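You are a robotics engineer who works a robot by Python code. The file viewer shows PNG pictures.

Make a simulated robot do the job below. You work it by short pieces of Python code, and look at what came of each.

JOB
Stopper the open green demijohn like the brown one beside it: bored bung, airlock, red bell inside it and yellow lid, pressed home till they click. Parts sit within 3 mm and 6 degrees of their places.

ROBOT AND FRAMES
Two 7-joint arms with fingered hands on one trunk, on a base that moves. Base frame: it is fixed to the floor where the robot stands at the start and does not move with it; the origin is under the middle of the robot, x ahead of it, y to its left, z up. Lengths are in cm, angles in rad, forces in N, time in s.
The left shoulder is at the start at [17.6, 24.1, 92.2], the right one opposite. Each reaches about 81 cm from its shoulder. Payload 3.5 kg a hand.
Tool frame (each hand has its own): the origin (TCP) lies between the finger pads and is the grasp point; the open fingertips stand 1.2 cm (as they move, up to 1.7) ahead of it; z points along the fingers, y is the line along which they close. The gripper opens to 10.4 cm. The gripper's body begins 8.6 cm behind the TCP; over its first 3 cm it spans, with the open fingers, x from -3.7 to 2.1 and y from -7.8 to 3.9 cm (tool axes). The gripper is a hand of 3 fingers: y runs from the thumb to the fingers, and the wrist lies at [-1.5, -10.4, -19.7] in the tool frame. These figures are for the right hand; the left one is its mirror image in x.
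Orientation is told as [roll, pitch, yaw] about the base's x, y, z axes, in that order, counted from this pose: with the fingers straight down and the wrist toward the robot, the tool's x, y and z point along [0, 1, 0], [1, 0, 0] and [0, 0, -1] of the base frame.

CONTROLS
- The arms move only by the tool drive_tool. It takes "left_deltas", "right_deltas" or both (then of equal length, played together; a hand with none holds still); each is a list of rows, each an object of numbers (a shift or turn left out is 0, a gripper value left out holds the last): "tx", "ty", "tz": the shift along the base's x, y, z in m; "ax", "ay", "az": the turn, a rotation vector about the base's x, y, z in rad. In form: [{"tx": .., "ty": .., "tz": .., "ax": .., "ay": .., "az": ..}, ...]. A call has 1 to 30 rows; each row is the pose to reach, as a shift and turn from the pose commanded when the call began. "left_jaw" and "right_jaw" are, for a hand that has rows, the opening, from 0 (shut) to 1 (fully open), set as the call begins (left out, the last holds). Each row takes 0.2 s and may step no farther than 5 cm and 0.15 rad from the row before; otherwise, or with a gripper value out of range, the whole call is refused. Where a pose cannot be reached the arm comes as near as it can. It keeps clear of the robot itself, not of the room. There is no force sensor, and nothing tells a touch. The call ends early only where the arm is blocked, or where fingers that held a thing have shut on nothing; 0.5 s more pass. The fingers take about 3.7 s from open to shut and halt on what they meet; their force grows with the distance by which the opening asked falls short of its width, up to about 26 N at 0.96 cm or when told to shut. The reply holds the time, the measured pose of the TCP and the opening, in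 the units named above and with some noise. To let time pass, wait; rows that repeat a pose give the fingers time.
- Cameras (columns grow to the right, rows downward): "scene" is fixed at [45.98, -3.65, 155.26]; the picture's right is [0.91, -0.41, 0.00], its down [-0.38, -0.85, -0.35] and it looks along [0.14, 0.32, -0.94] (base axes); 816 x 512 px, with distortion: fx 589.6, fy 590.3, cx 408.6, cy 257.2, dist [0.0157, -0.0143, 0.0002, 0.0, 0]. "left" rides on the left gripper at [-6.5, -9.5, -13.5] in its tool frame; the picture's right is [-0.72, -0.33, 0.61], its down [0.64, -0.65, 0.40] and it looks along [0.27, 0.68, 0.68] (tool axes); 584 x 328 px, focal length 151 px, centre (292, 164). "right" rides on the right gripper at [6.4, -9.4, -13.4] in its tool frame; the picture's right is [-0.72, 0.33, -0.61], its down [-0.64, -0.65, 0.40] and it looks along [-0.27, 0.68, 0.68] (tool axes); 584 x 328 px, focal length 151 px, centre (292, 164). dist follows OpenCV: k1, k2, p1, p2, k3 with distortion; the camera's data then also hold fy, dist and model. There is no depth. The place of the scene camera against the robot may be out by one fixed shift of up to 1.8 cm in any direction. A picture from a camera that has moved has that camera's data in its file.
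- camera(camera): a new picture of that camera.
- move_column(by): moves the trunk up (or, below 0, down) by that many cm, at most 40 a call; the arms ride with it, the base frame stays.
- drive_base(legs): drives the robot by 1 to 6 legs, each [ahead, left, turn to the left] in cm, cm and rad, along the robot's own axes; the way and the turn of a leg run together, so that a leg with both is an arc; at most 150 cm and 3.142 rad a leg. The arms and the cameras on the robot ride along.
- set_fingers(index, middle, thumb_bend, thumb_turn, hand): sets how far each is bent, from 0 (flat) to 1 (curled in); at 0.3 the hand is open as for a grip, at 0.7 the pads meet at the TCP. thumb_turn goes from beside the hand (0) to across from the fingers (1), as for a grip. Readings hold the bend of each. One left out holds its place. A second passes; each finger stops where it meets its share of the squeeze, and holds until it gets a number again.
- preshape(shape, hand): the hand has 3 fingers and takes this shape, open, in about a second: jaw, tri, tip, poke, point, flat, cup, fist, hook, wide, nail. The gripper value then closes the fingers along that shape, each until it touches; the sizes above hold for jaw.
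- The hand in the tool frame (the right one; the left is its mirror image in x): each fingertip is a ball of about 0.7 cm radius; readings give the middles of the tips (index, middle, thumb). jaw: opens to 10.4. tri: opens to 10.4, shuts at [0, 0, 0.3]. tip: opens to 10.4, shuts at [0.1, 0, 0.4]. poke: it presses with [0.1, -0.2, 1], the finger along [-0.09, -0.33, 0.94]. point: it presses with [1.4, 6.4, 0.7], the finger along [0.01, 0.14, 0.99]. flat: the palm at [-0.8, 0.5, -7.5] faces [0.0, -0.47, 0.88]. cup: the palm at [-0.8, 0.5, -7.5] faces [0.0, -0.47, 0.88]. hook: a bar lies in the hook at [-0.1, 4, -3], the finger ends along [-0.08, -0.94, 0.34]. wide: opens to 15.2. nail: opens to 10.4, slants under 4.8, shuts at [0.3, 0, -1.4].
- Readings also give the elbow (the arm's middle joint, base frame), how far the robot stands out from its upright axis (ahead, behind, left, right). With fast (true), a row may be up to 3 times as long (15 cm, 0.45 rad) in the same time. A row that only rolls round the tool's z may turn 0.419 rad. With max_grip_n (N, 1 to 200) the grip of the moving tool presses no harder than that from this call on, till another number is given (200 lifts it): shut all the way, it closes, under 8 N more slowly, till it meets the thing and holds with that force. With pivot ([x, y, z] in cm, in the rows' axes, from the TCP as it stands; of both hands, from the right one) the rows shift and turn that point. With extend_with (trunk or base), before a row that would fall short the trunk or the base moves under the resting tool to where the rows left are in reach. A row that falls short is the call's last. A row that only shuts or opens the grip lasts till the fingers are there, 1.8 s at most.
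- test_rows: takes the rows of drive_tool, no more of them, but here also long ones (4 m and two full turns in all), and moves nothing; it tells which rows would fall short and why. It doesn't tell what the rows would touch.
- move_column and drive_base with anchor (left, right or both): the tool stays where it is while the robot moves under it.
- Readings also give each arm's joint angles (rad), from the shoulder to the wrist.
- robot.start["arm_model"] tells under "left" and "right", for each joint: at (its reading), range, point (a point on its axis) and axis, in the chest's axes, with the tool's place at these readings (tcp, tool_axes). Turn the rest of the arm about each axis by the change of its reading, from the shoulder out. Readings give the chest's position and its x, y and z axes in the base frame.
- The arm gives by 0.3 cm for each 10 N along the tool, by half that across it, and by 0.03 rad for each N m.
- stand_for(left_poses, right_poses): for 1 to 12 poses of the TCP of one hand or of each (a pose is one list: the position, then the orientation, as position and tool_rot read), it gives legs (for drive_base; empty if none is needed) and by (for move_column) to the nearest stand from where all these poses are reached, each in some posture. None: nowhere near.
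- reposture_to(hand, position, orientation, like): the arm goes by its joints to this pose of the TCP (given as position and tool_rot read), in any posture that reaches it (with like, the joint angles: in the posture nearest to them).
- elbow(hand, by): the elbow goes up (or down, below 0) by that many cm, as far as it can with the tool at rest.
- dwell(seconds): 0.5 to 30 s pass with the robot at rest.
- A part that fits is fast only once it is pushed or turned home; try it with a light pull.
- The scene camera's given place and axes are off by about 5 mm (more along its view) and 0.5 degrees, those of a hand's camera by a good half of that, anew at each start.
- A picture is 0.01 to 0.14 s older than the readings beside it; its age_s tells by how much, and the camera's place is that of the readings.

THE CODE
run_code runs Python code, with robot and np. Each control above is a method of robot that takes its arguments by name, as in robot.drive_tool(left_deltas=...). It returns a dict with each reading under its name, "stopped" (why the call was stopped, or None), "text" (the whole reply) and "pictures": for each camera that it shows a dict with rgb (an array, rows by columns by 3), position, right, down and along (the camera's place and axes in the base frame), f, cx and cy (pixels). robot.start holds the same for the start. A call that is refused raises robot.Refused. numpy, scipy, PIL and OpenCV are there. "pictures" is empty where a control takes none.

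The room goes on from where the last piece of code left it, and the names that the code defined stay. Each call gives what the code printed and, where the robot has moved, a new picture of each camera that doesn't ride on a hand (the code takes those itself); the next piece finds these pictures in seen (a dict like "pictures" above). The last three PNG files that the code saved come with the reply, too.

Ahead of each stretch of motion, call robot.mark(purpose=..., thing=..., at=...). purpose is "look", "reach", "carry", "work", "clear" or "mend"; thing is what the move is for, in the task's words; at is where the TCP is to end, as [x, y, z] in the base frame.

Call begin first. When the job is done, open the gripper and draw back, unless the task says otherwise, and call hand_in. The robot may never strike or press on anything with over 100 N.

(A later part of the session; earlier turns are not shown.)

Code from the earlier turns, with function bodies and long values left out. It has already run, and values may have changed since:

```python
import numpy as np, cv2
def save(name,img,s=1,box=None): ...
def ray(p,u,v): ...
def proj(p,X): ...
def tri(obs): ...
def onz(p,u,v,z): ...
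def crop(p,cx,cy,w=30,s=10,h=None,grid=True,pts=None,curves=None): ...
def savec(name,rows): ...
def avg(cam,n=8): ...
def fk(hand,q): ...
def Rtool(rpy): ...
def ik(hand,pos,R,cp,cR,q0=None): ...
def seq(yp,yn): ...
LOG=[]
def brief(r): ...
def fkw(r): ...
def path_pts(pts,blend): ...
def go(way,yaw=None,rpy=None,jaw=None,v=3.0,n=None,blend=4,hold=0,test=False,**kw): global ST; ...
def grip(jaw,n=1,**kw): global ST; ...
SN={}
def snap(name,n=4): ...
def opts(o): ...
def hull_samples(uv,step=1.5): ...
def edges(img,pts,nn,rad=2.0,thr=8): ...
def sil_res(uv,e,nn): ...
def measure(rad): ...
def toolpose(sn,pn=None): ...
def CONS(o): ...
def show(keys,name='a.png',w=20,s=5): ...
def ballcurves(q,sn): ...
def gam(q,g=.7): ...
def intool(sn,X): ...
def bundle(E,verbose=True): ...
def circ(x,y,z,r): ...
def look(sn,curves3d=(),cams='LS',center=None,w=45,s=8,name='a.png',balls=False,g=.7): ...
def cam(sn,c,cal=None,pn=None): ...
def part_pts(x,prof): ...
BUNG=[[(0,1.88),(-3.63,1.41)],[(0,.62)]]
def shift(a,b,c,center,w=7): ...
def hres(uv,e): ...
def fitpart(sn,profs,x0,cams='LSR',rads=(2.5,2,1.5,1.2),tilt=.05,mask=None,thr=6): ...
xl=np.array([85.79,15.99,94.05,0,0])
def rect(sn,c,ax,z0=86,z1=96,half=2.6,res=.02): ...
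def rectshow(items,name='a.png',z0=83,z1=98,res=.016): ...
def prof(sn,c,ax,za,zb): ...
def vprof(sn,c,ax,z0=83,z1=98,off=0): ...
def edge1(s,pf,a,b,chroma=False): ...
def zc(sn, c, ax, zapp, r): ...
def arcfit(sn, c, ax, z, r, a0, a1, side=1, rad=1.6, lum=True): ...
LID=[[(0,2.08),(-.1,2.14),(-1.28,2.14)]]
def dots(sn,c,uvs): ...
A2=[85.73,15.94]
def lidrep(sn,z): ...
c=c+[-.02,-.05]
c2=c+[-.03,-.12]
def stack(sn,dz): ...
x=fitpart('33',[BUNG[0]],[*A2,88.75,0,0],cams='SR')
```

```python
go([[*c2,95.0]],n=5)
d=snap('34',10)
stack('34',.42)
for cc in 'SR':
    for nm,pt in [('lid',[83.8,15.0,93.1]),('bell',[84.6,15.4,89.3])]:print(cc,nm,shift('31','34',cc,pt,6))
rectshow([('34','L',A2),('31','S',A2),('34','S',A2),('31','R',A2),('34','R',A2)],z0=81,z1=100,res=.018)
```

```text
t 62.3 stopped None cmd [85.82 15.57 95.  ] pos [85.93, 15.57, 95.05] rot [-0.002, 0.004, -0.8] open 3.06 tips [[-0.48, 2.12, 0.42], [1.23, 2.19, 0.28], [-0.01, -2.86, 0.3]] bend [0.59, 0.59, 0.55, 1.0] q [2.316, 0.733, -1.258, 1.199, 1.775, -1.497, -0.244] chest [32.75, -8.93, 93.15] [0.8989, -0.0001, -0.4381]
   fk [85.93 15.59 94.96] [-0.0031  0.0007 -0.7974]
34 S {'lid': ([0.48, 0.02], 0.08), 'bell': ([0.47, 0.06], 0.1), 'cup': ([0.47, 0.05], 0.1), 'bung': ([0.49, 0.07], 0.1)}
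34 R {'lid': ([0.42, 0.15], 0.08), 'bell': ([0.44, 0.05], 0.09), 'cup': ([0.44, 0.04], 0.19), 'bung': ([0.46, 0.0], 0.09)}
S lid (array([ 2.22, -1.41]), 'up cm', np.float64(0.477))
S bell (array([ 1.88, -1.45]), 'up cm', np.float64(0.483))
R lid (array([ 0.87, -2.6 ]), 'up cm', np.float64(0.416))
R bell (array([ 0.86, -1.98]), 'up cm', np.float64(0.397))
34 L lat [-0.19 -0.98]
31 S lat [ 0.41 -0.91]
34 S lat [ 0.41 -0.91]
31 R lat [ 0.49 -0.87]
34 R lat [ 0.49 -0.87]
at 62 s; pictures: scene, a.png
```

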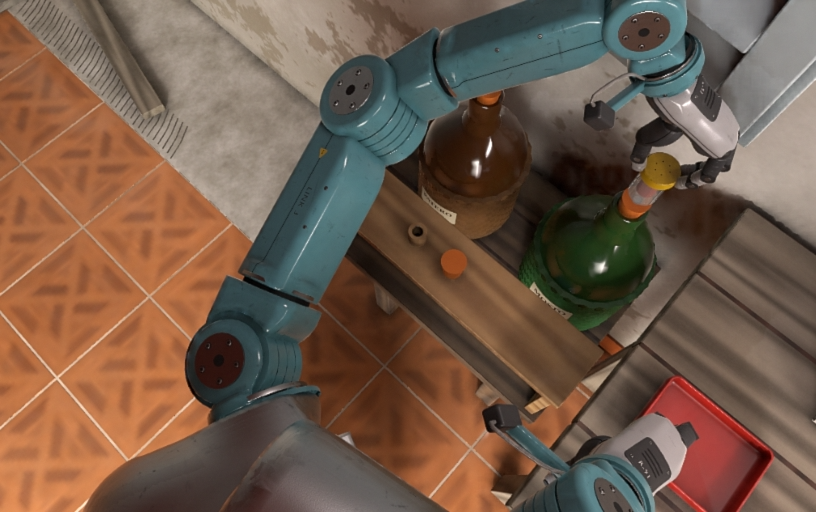

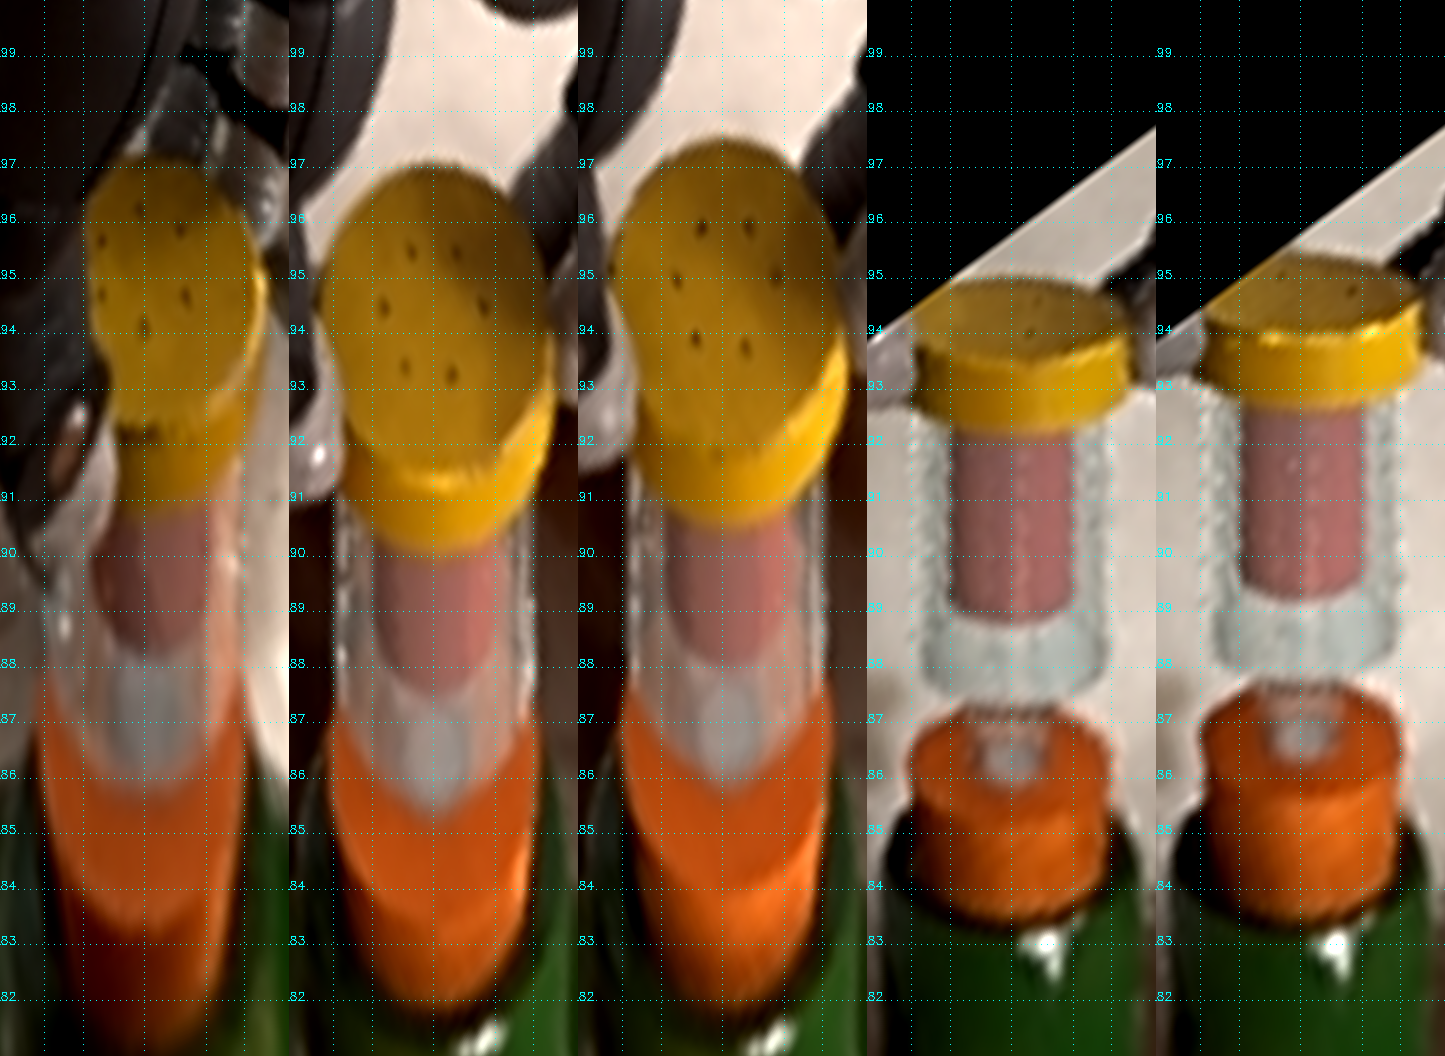

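```python
c3=c2+[-.06,.03]
go([[*c3,93.7]],n=6)
d=snap('35',10)
stack('35',0)
for cc in 'SR':
    for nm,pt in [('lid',[83.8,15.0,93.1]),('bell',[84.6,15.4,89.3])]:print(cc,nm,shift('31','35',cc,pt,6))
rectshow([('35','L',A2),('31','S',A2),('35','S',A2),('31','R',A2),('35','R',A2)],z0=81,z1=100,res=.018)
```

```text
t 63.7 stopped None cmd [85.76 15.6  93.7 ] pos [85.81, 15.55, 94.48] rot [0.0, -0.006, -0.797] open 3.07 tips [[-0.48, 2.12, 0.42], [1.23, 2.19, 0.28], [-0.01, -2.86, 0.3]] bend [0.6, 0.59, 0.55, 1.0] q [2.299, 0.75, -1.253, 1.234, 1.768, -1.478, -0.234] chest [32.95, -9.08, 93.2] [0.8994, 0.0001, -0.4371]
   fk [85.86 15.53 94.36] [ 0.0018 -0.0064 -0.7977]
35 S {'lid': ([-0.16, 0.05], 0.1), 'bell': ([-0.15, 0.07], 0.11), 'cup': ([-0.09, 0.02], 0.15), 'bung': ([-0.07, 0.07], 0.1)}
35 R {'lid': ([-0.08, -0.01], 0.12), 'bell': ([-0.05, 0.05], 0.0), 'cup': ([-0.07, 0.07], 0.18), 'bung': ([-0.01, 0.03], 0.1)}
S lid (array([-0.  ,  1.11]), 'up cm', np.float64(-0.164))
S bell (array([-0.07,  0.56]), 'up cm', np.float64(-0.1))
R lid (array([-0.3 ,  0.35]), 'up cm', np.float64(-0.063))
R bell (array([-0.03,  0.36]), 'up cm', np.float64(-0.066))
35 L lat [-0.18 -0.98]
31 S lat [ 0.41 -0.91]
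35 S lat [ 0.41 -0.91]
31 R lat [ 0.49 -0.87]
35 R lat [ 0.49 -0.87]
at 64 s; pictures: scene, a.png
```

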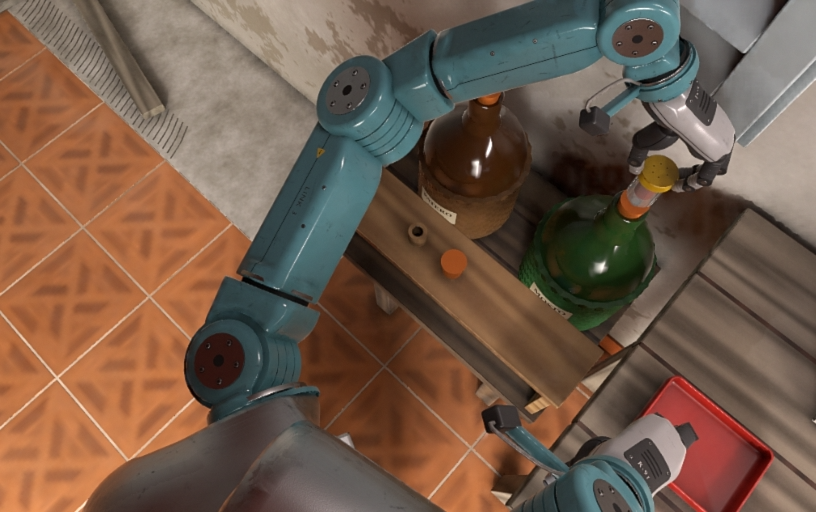

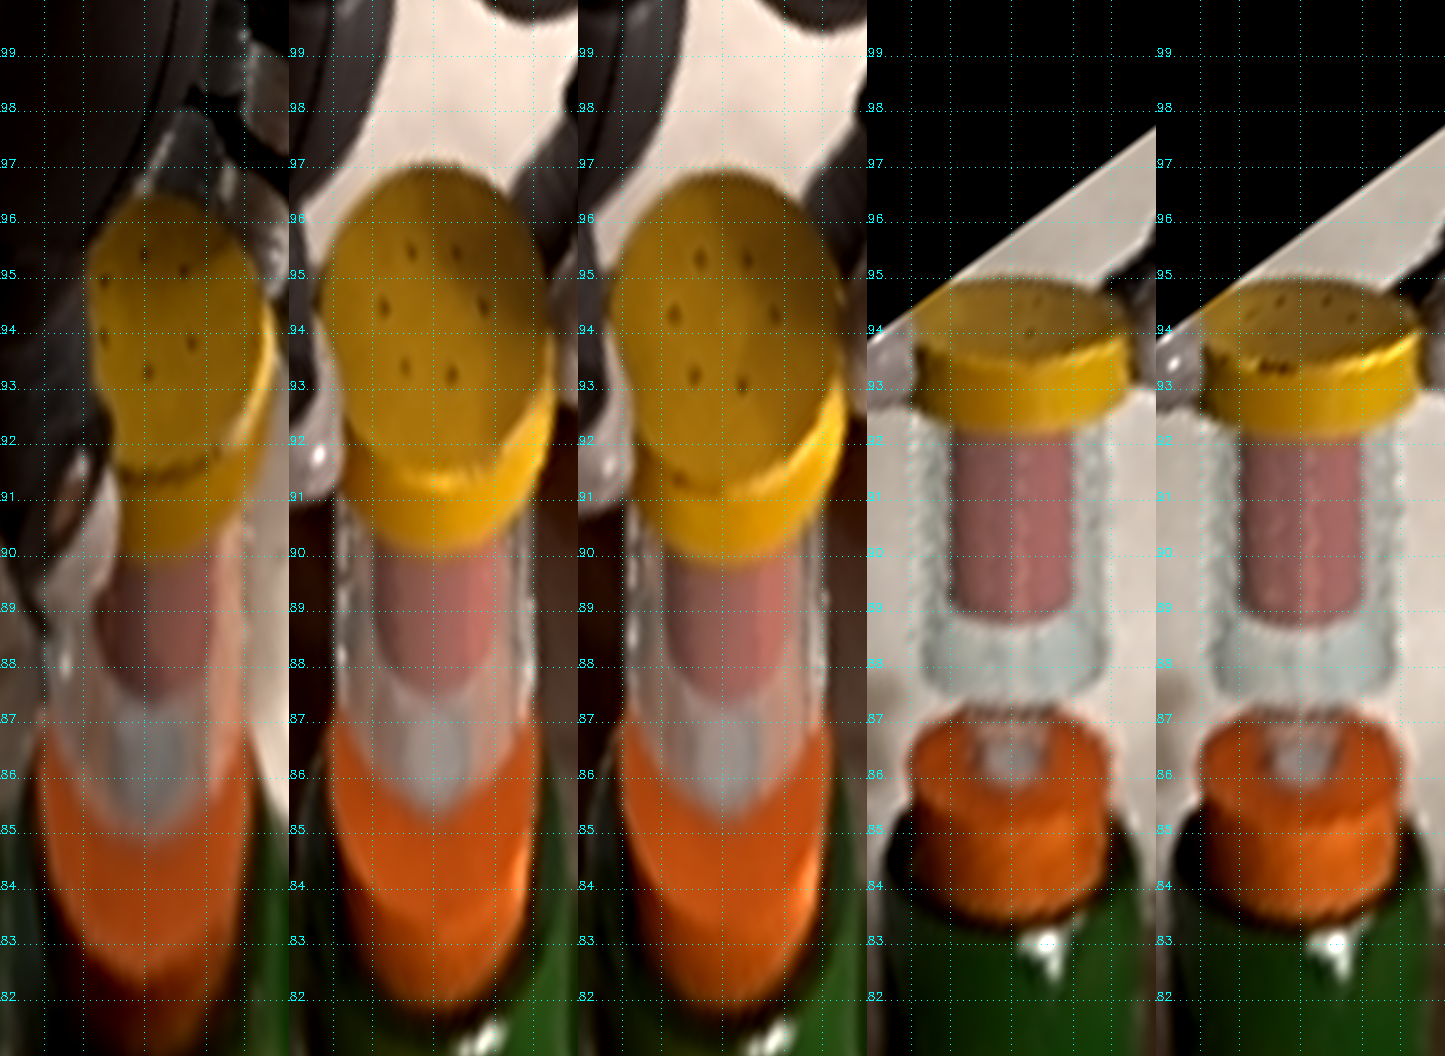

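```python
robot.mark(purpose='work',thing='yellow lid',at=[85.78,15.57,94.6])
go([[85.78,15.57,94.76]],n=5)
d=snap('36',10)
stack('36',0)
for cc in 'SR':
    for nm,pt in [('lid',[83.8,15.0,93.1]),('bell',[84.6,15.4,89.3]),('bung',[84.2,15.2,86.3])]:print(cc,nm,shift('31','36',cc,pt,6),shift('35','36',cc,pt,6))
print('hand vs free hover',shift('34','36','S',toolpose('34')[0]+toolpose('34')[1]@[0,-1,-13],9))
rectshow([('36','L',A2),('31','S',A2),('36','S',A2),('31','R',A2),('36','R',A2)],z0=81,z1=100,res=.018)
```

```text
t 64.9 stopped None cmd [85.78 15.57 94.76] pos [85.75, 15.65, 94.8] rot [-0.002, 0.001, -0.8] open 3.04 tips [[-0.79, 2.09, 0.42], [1.23, 2.19, 0.28], [-0.01, -2.86, 0.3]] bend [0.59, 0.59, 0.55, 1.0] q [2.306, 0.74, -1.25, 1.216, 1.77, -1.496, -0.236] chest [32.79, -8.92, 93.1] [0.8989, -0.0001, -0.4382]
   fk [85.77 15.56 94.69] [-0.0039  0.0016 -0.7977]
36 S {'lid': ([-0.05, 0.05], 0.12), 'bell': ([-0.01, 0.03], 0.09), 'cup': ([0.01, 0.02], 0.12), 'bung': ([0.03, 0.02], 0.11)}
36 R {'lid': ([0.04, 0.12], 0.18), 'bell': ([0.07, 0.07], 0.01), 'cup': ([0.06, 0.06], 0.1), 'bung': ([0.1, -0.04], 0.1)}
S lid (array([0.15, 0.52]), 'up cm', np.float64(-0.058)) (array([ 0.41, -0.41]), 'up cm', np.float64(0.109))
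S bell (array([0.04, 0.01]), 'up cm', np.float64(0.004)) (array([ 0.11, -0.56]), 'up cm', np.float64(0.104))
S bung (array([-0.49, -0.12]), 'up cm', np.float64(-0.049)) (array([-1.03, -0.7 ]), 'up cm', np.float64(-0.026))
R lid (array([ 0.18, -0.3 ]), 'up cm', np.float64(0.051)) (array([ 0.4 , -0.71]), 'up cm', np.float64(0.121))
R bell (array([ 0.14, -0.21]), 'up cm', np.float64(0.046)) (array([ 0.16, -0.56]), 'up cm', np.float64(0.109))
R bung (array([-0.05, -0.39]), 'up cm', np.float64(0.077)) (array([-0.09, -0.58]), 'up cm', np.float64(0.112))
hand vs free hover (array([ 3.49, -7.06]), 'up cm', np.float64(0.911))
36 L lat [-0.18 -0.98]
31 S lat [ 0.41 -0.91]
36 S lat [ 0.41 -0.91]
31 R lat [ 0.49 -0.87]
36 R lat [ 0.49 -0.87]
at 65 s; pictures: scene, a.png
```

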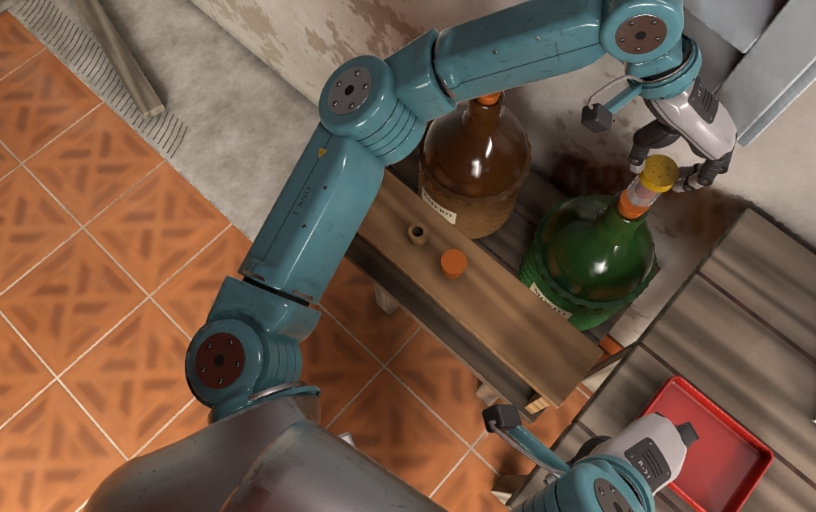

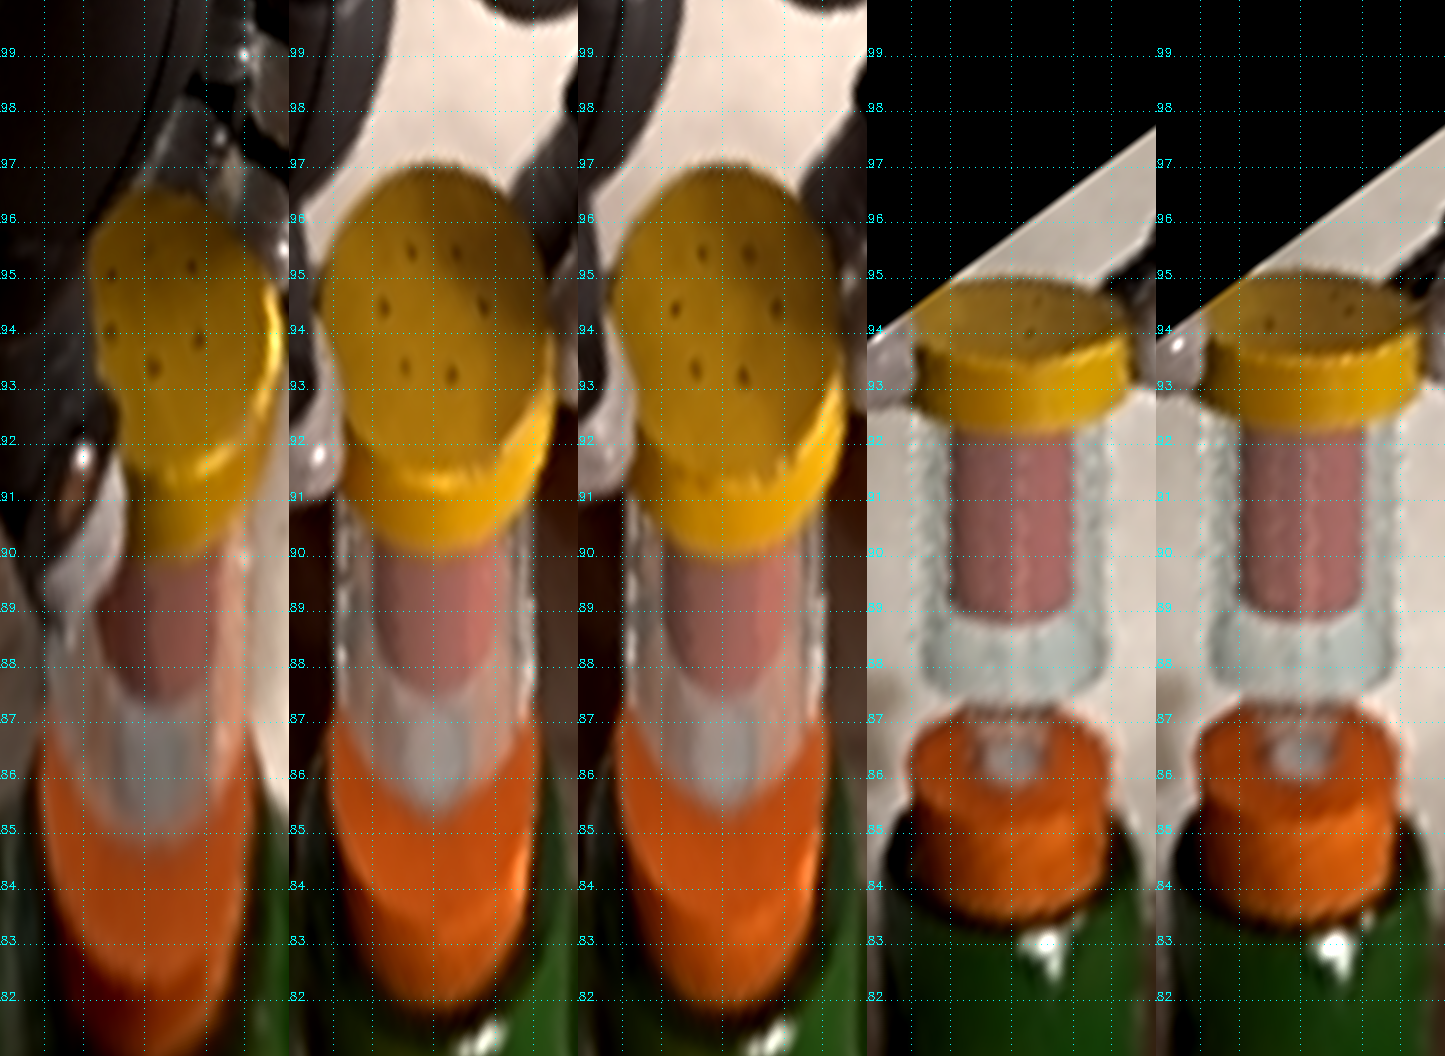

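```python
go([[85.78,15.57,94.88]],n=2)
d=snap('37',10)
stack('37',0.15)
for cc in 'SR':
    for nm,pt in [('lid',[83.8,15.0,93.1]),('bell',[84.6,15.4,89.3]),('bung',[84.2,15.2,86.3])]:print(cc,nm,shift('36','37',cc,pt,6))
for cp,cr,r in LOG:
    if cp[0]>85: print(r['t'],cp.round(2),(np.array(r['left_position'])-cp).round(2),r['left_tool_rot'])
```

```text
t 65.6 stopped None cmd [85.78 15.57 94.88] pos [85.7, 15.79, 94.81] rot [-0.002, 0.001, -0.798] open 3.04 tips [[-0.79, 2.09, 0.42], [1.23, 2.19, 0.28], [-0.01, -2.86, 0.3]] bend [0.59, 0.59, 0.55, 1.0] q [2.309, 0.737, -1.25, 1.206, 1.77, -1.501, -0.243] chest [32.78, -8.92, 93.1] [0.8989, -0.0001, -0.4381]
   fk [85.83 15.7  94.8 ] [-0.0028  0.0033 -0.7984]
37 S {'lid': ([0.23, 0.01], 0.09), 'bell': ([0.21, -0.01], 0.1), 'cup': ([0.23, -0.04], 0.1), 'bung': ([0.21, -0.02], 0.1)}
37 R {'lid': ([0.29, 0.05], 0.1), 'bell': ([0.27, 0.03], 0.0), 'cup': ([0.25, 0.0], 0.12), 'bung': ([0.31, -0.04], 0.11)}
S lid (array([ 1.34, -0.88]), 'up cm', np.float64(0.292))
S bell (array([ 0.45, -0.95]), 'up cm', np.float64(0.212))
S bung (array([-0.18, -0.71]), 'up cm', np.float64(0.098))
R lid (array([ 0.26, -1.59]), 'up cm', np.float64(0.243))
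R bell (array([ 0.11, -1.22]), 'up cm', np.float64(0.222))
R bung (array([-0.06, -1.04]), 'up cm', np.float64(0.209))
11.1 [85.64 15.94 89.6 ] [ 0.07  0.17 -0.08] [-0.003, 0.001, -0.798]
12.9 [85.75 15.72 85.8 ] [0.12 0.06 0.34] [0.0, 0.0, -0.798]
13.5 [85.7  15.77 85.2 ] [0.08 0.05 1.01] [0.001, -0.012, -0.794]
14.6 [85.72 15.79 86.45] [ 0.1   0.09 -0.18] [-0.003, 0.004, -0.794]
15.1 [85.72 15.79 86.63] [ 0.09  0.1  -0.33] [-0.003, 0.003, -0.796]
16.5 [85.72 15.79 86.63] [-0.04 -0.02 -0.01] [-0.001, 0.002, -0.8]
26.8 [85.76 15.83 95.7 ] [0.04 0.06 0.05] [-0.001, 0.002, -0.8]
28.3 [85.71 15.91 93.6 ] [ 0.11  0.04 -0.02] [-0.001, 0.002, -0.8]
29.8 [85.74 15.85 91.45] [0.01 0.02 0.94] [0.001, -0.009, -0.796]
31.0 [85.74 15.85 92.9 ] [ 0.04  0.13 -0.34] [-0.003, 0.004, -0.796]
32.5 [85.74 15.85 92.9 ] [-0.14 -0.03 -0.04] [-0.002, 0.002, -0.798]
44.1 [85.55 15.86 98.5 ] [ 0.16  0.05 -0.15] [-0.002, 0.002, -0.798]
45.4 [85.6  15.87 95.48] [ 0.14 -0.04 -0.1 ] [-0.002, 0.002, -0.796]
46.7 [85.6  15.87 95.48] [ 0.12 -0.03 -0.11] [-0.002, 0.002, -0.798]
55.9 [85.77 15.68 96.25] [-0.05  0.   -0.14] [-0.001, 0.001, -0.801]
57.0 [85.87 15.74 95.  ] [0.06 0.05 0.06] [-0.001, 0.001, -0.799]
58.5 [85.85 15.69 93.7 ] [-0.02 -0.05  0.82] [0.002, -0.005, -0.799]
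59.7 [85.85 15.69 94.92] [ 0.06  0.09 -0.06] [-0.002, 0.004, -0.8]
61.0 [85.82 15.57 97.  ] [0.02 0.11 0.09] [-0.002, 0.004, -0.801]
62.3 [85.82 15.57 95.  ] [0.11 0.   0.05] [-0.002, 0.004, -0.8]
63.7 [85.76 15.6  93.7 ] [ 0.05 -0.05  0.78] [0.0, -0.006, -0.797]
64.9 [85.78 15.57 94.76] [-0.03  0.08  0.04] [-0.002, 0.001, -0.8]
65.6 [85.78 15.57 94.88] [-0.08  0.22 -0.07] [-0.002, 0.001, -0.798]
at 66 s; pictures: scene
```

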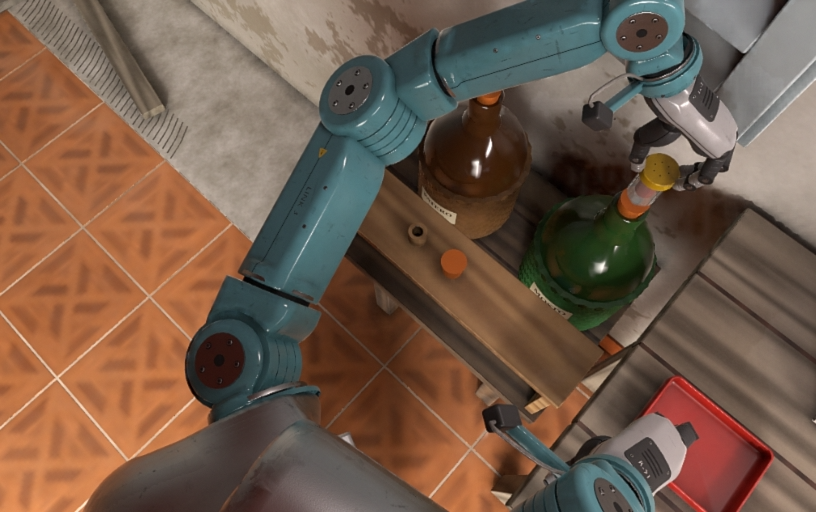

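```python
robot.mark(purpose='mend',thing='bored bung',at=[85.82,15.64,94.3])
go([[85.79,15.57,99.6]],n=5)
d=snap('38',8)
x=fitpart('38',[BUNG[0]],[*A2,91.3,0,0],cams='SR');print(x.round(3),'bottom',part_pts(x,[(-3.63,1)]).mean(0))
rectshow([('38','L',A2),('33','S',A2),('38','S',A2),('33','R',A2),('38','R',A2)],z0=81,z1=103,res=.02)
```

```text
t 67.0 stopped None cmd [85.79 15.57 99.6 ] pos [86.03, 15.51, 99.53] rot [-0.002, 0.001, -0.8] open 3.03 tips [[-0.79, 2.09, 0.42], [1.23, 2.19, 0.28], [-0.01, -2.86, 0.3]] bend [0.59, 0.59, 0.55, 1.0] q [2.4, 0.641, -1.225, 1.031, 1.766, -1.6, -0.286] chest [32.78, -8.92, 93.1] [0.8989, -0.0001, -0.4381]
   fk [85.95 15.52 99.48] [-0.0022  0.0023 -0.7986]
[85.744 15.84  91.289 -0.     0.031] bottom [85.62964393 15.83984391 87.66084073]
38 L lat [-0.18 -0.98]
33 S lat [ 0.41 -0.91]
38 S lat [ 0.41 -0.91]
33 R lat [ 0.49 -0.87]
38 R lat [ 0.49 -0.87]
at 67 s; pictures: scene, a.png
```

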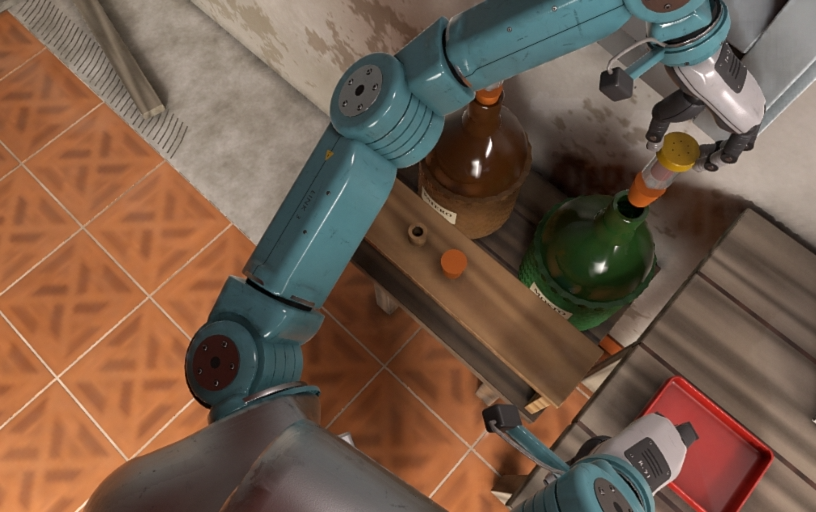

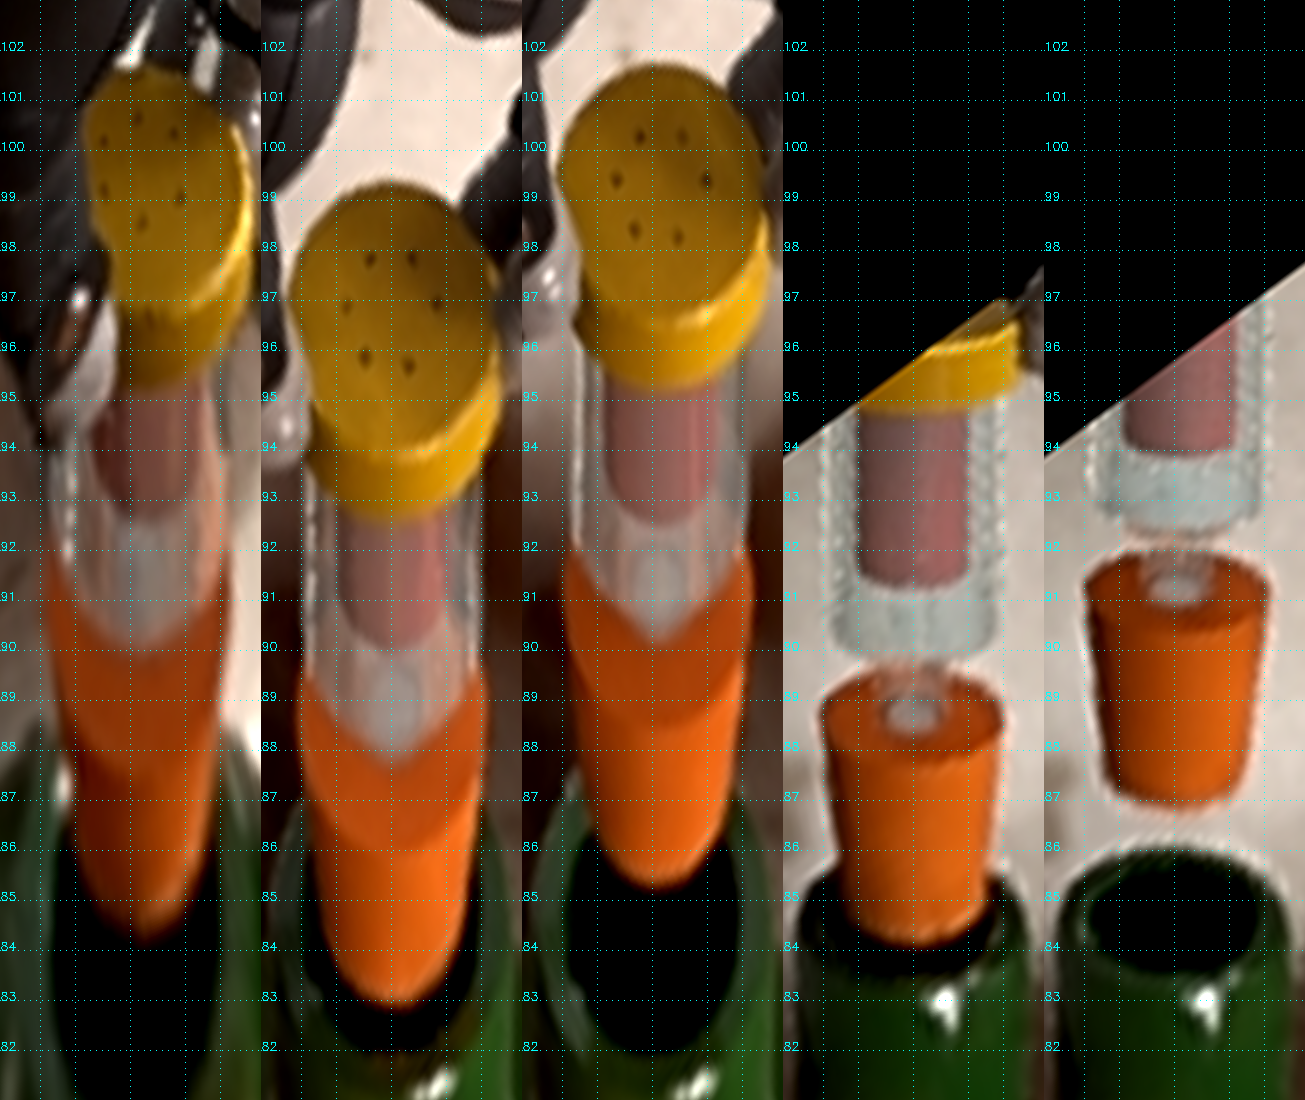

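```python
c4=np.array([85.82,15.66])
go([[*c4,98.0],[*c4,94.9]],n=7,blend=.5)
d=snap('39',10)
stack('39',.32)
for cc in 'SR':
    for nm,pt in [('lid',[83.8,15.0,93.1]),('bell',[84.6,15.4,89.3])]:print(cc,nm,shift('31','39',cc,pt,6))
```

```text
t 69.7 stopped None cmd [85.82 15.66 94.9 ] pos [85.71, 15.69, 94.82] rot [-0.002, -0.001, -0.8] open 2.96 tips [[-0.69, 2.18, 0.44], [0.95, 2.23, 0.4], [-0.21, -2.76, 0.33]] bend [0.59, 0.59, 0.55, 1.0] q [2.309, 0.738, -1.251, 1.211, 1.77, -1.497, -0.239] chest [32.78, -8.92, 93.11] [0.899, -0.0001, -0.438]
   fk [85.82 15.59 94.8 ] [-0.0022  0.001  -0.7977]
39 S {'lid': ([0.02, 0.1], 0.11), 'bell': ([0.07, 0.07], 0.1), 'cup': ([0.09, 0.05], 0.11), 'bung': ([0.12, 0.04], 0.09)}
39 R {'lid': ([0.16, 0.09], 0.18), 'bell': ([0.2, 0.04], 0.1), 'cup': ([0.2, 0.01], 0.13), 'bung': ([0.21, -0.02], 0.1)}
S lid (array([0.89, 0.55]), 'up cm', np.float64(0.027))
S bell (array([ 0.54, -0.16]), 'up cm', np.float64(0.098))
R lid (array([ 0.34, -1.05]), 'up cm', np.float64(0.168))
R bell (array([ 0.31, -0.89]), 'up cm', np.float64(0.175))
at 70 s; pictures: scene
```

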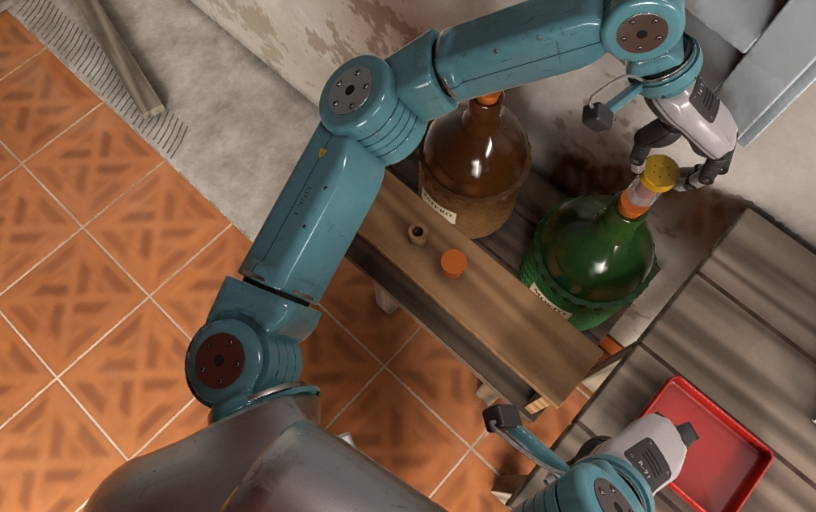

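```python
row=[]
for sn in ['29','32','34','37','38','39']:
    row.append(crop(gam(SN[sn]['L']),300,195,28,9))
savec('a.png',[row[:3],row[3:]])
rectshow([('39','L',A2),('31','S',A2),('39','S',A2),('31','R',A2),('39','R',A2)],z0=81,z1=100,res=.018,name='b.png')
```

```text
39 L lat [-0.18 -0.98]
31 S lat [ 0.41 -0.91]
39 S lat [ 0.41 -0.91]
31 R lat [ 0.49 -0.87]
39 R lat [ 0.49 -0.87]
at 70 s; pictures: a.png, b.png
```

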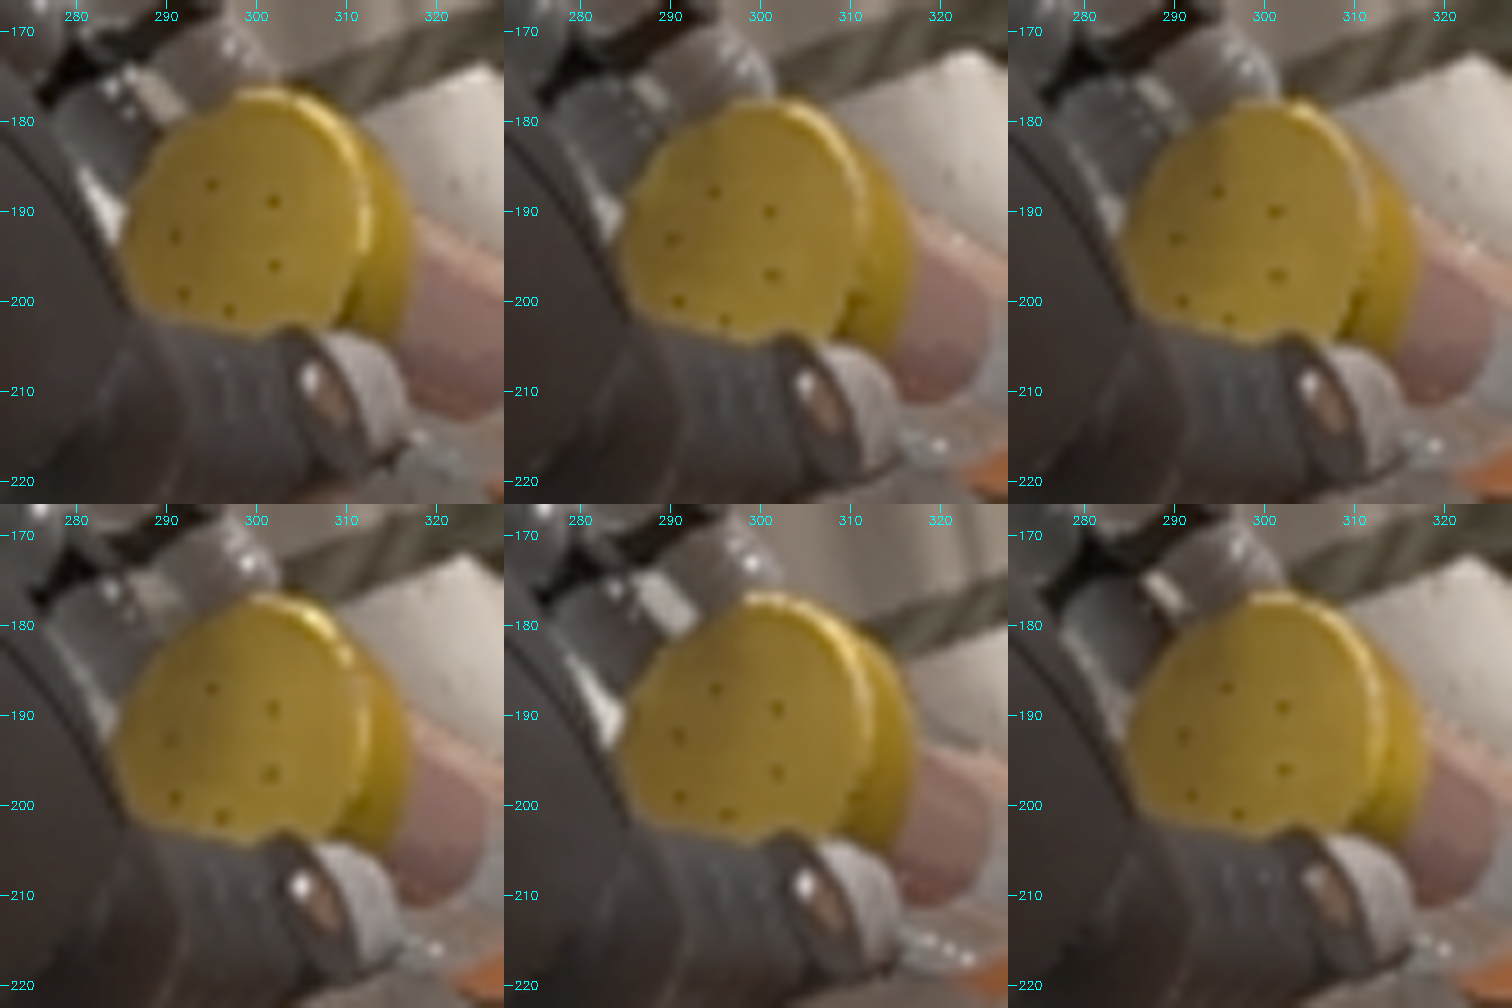

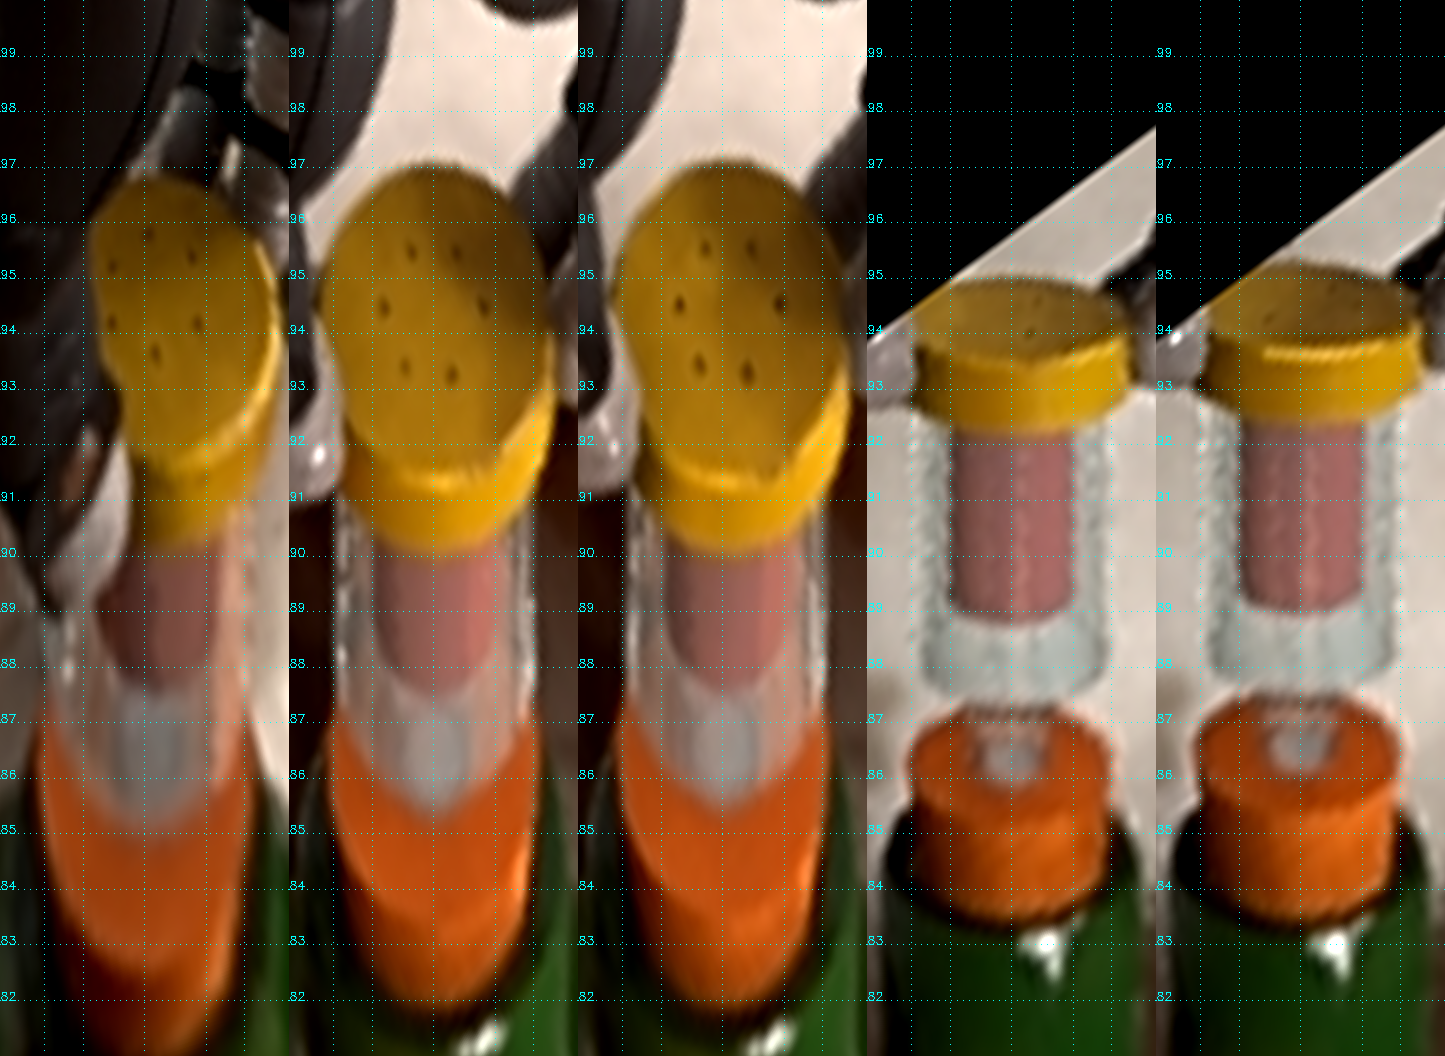

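```python
c5=c4+[.09,.11]
go([[*c5,94.7],[*c5,93.33]],n=7,blend=.05,hold=1)
d=snap('40',10)
stack('40',0)
def rel(a,b):
    for cc in 'SR':
        print(a,b,cc,[(nm,shift(a,b,cc,pt,6)[0].tolist()) for nm,pt in [('lid',[83.8,15.0,93.1]),('bell',[84.6,15.4,89.3]),('bung',[84.2,15.2,86.3])]])
rel('31','40')
rectshow([('40','L',A2),('31','S',A2),('40','S',A2),('31','R',A2),('40','R',A2)],z0=81,z1=100,res=.018,name='b.png')
```

```text
t 71.4 stopped None cmd [85.91 15.77 93.33] pos [85.83, 15.73, 94.36] rot [0.0, -0.011, -0.796] open 3.0 tips [[-0.71, 2.12, 0.39], [0.97, 2.14, 0.32], [-0.08, -2.75, 0.33]] bend [0.59, 0.59, 0.55, 1.0] q [2.288, 0.752, -1.243, 1.23, 1.763, -1.478, -0.241] chest [32.74, -8.96, 93.23] [0.8998, 0.0002, -0.4364]
   fk [86.   15.75 94.13] [-0.     -0.0084 -0.7973]
40 S {'lid': ([-0.14, 0.0], 0.1), 'bell': ([-0.16, 0.01], 0.12), 'cup': ([-0.09, -0.04], 0.1), 'bung': ([-0.1, -0.02], 0.14)}
40 R {'lid': ([-0.08, 0.07], 0.08), 'bell': ([-0.06, 0.04], 0.09), 'cup': ([-0.02, -0.01], 0.11), 'bung': ([-0.01, -0.01], 0.11)}
31 40 S [('lid', [-0.66, 0.45]), ('bell', [-0.46, 0.34]), ('bung', [-0.63, -0.18])]
31 40 R [('lid', [-0.22, 0.4]), ('bell', [-0.2, 0.25]), ('bung', [-0.22, 0.08])]
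40 L lat [-0.2  -0.98]
31 S lat [ 0.41 -0.91]
40 S lat [ 0.41 -0.91]
31 R lat [ 0.49 -0.87]
40 R lat [ 0.49 -0.87]
at 71 s; pictures: scene, b.png
```

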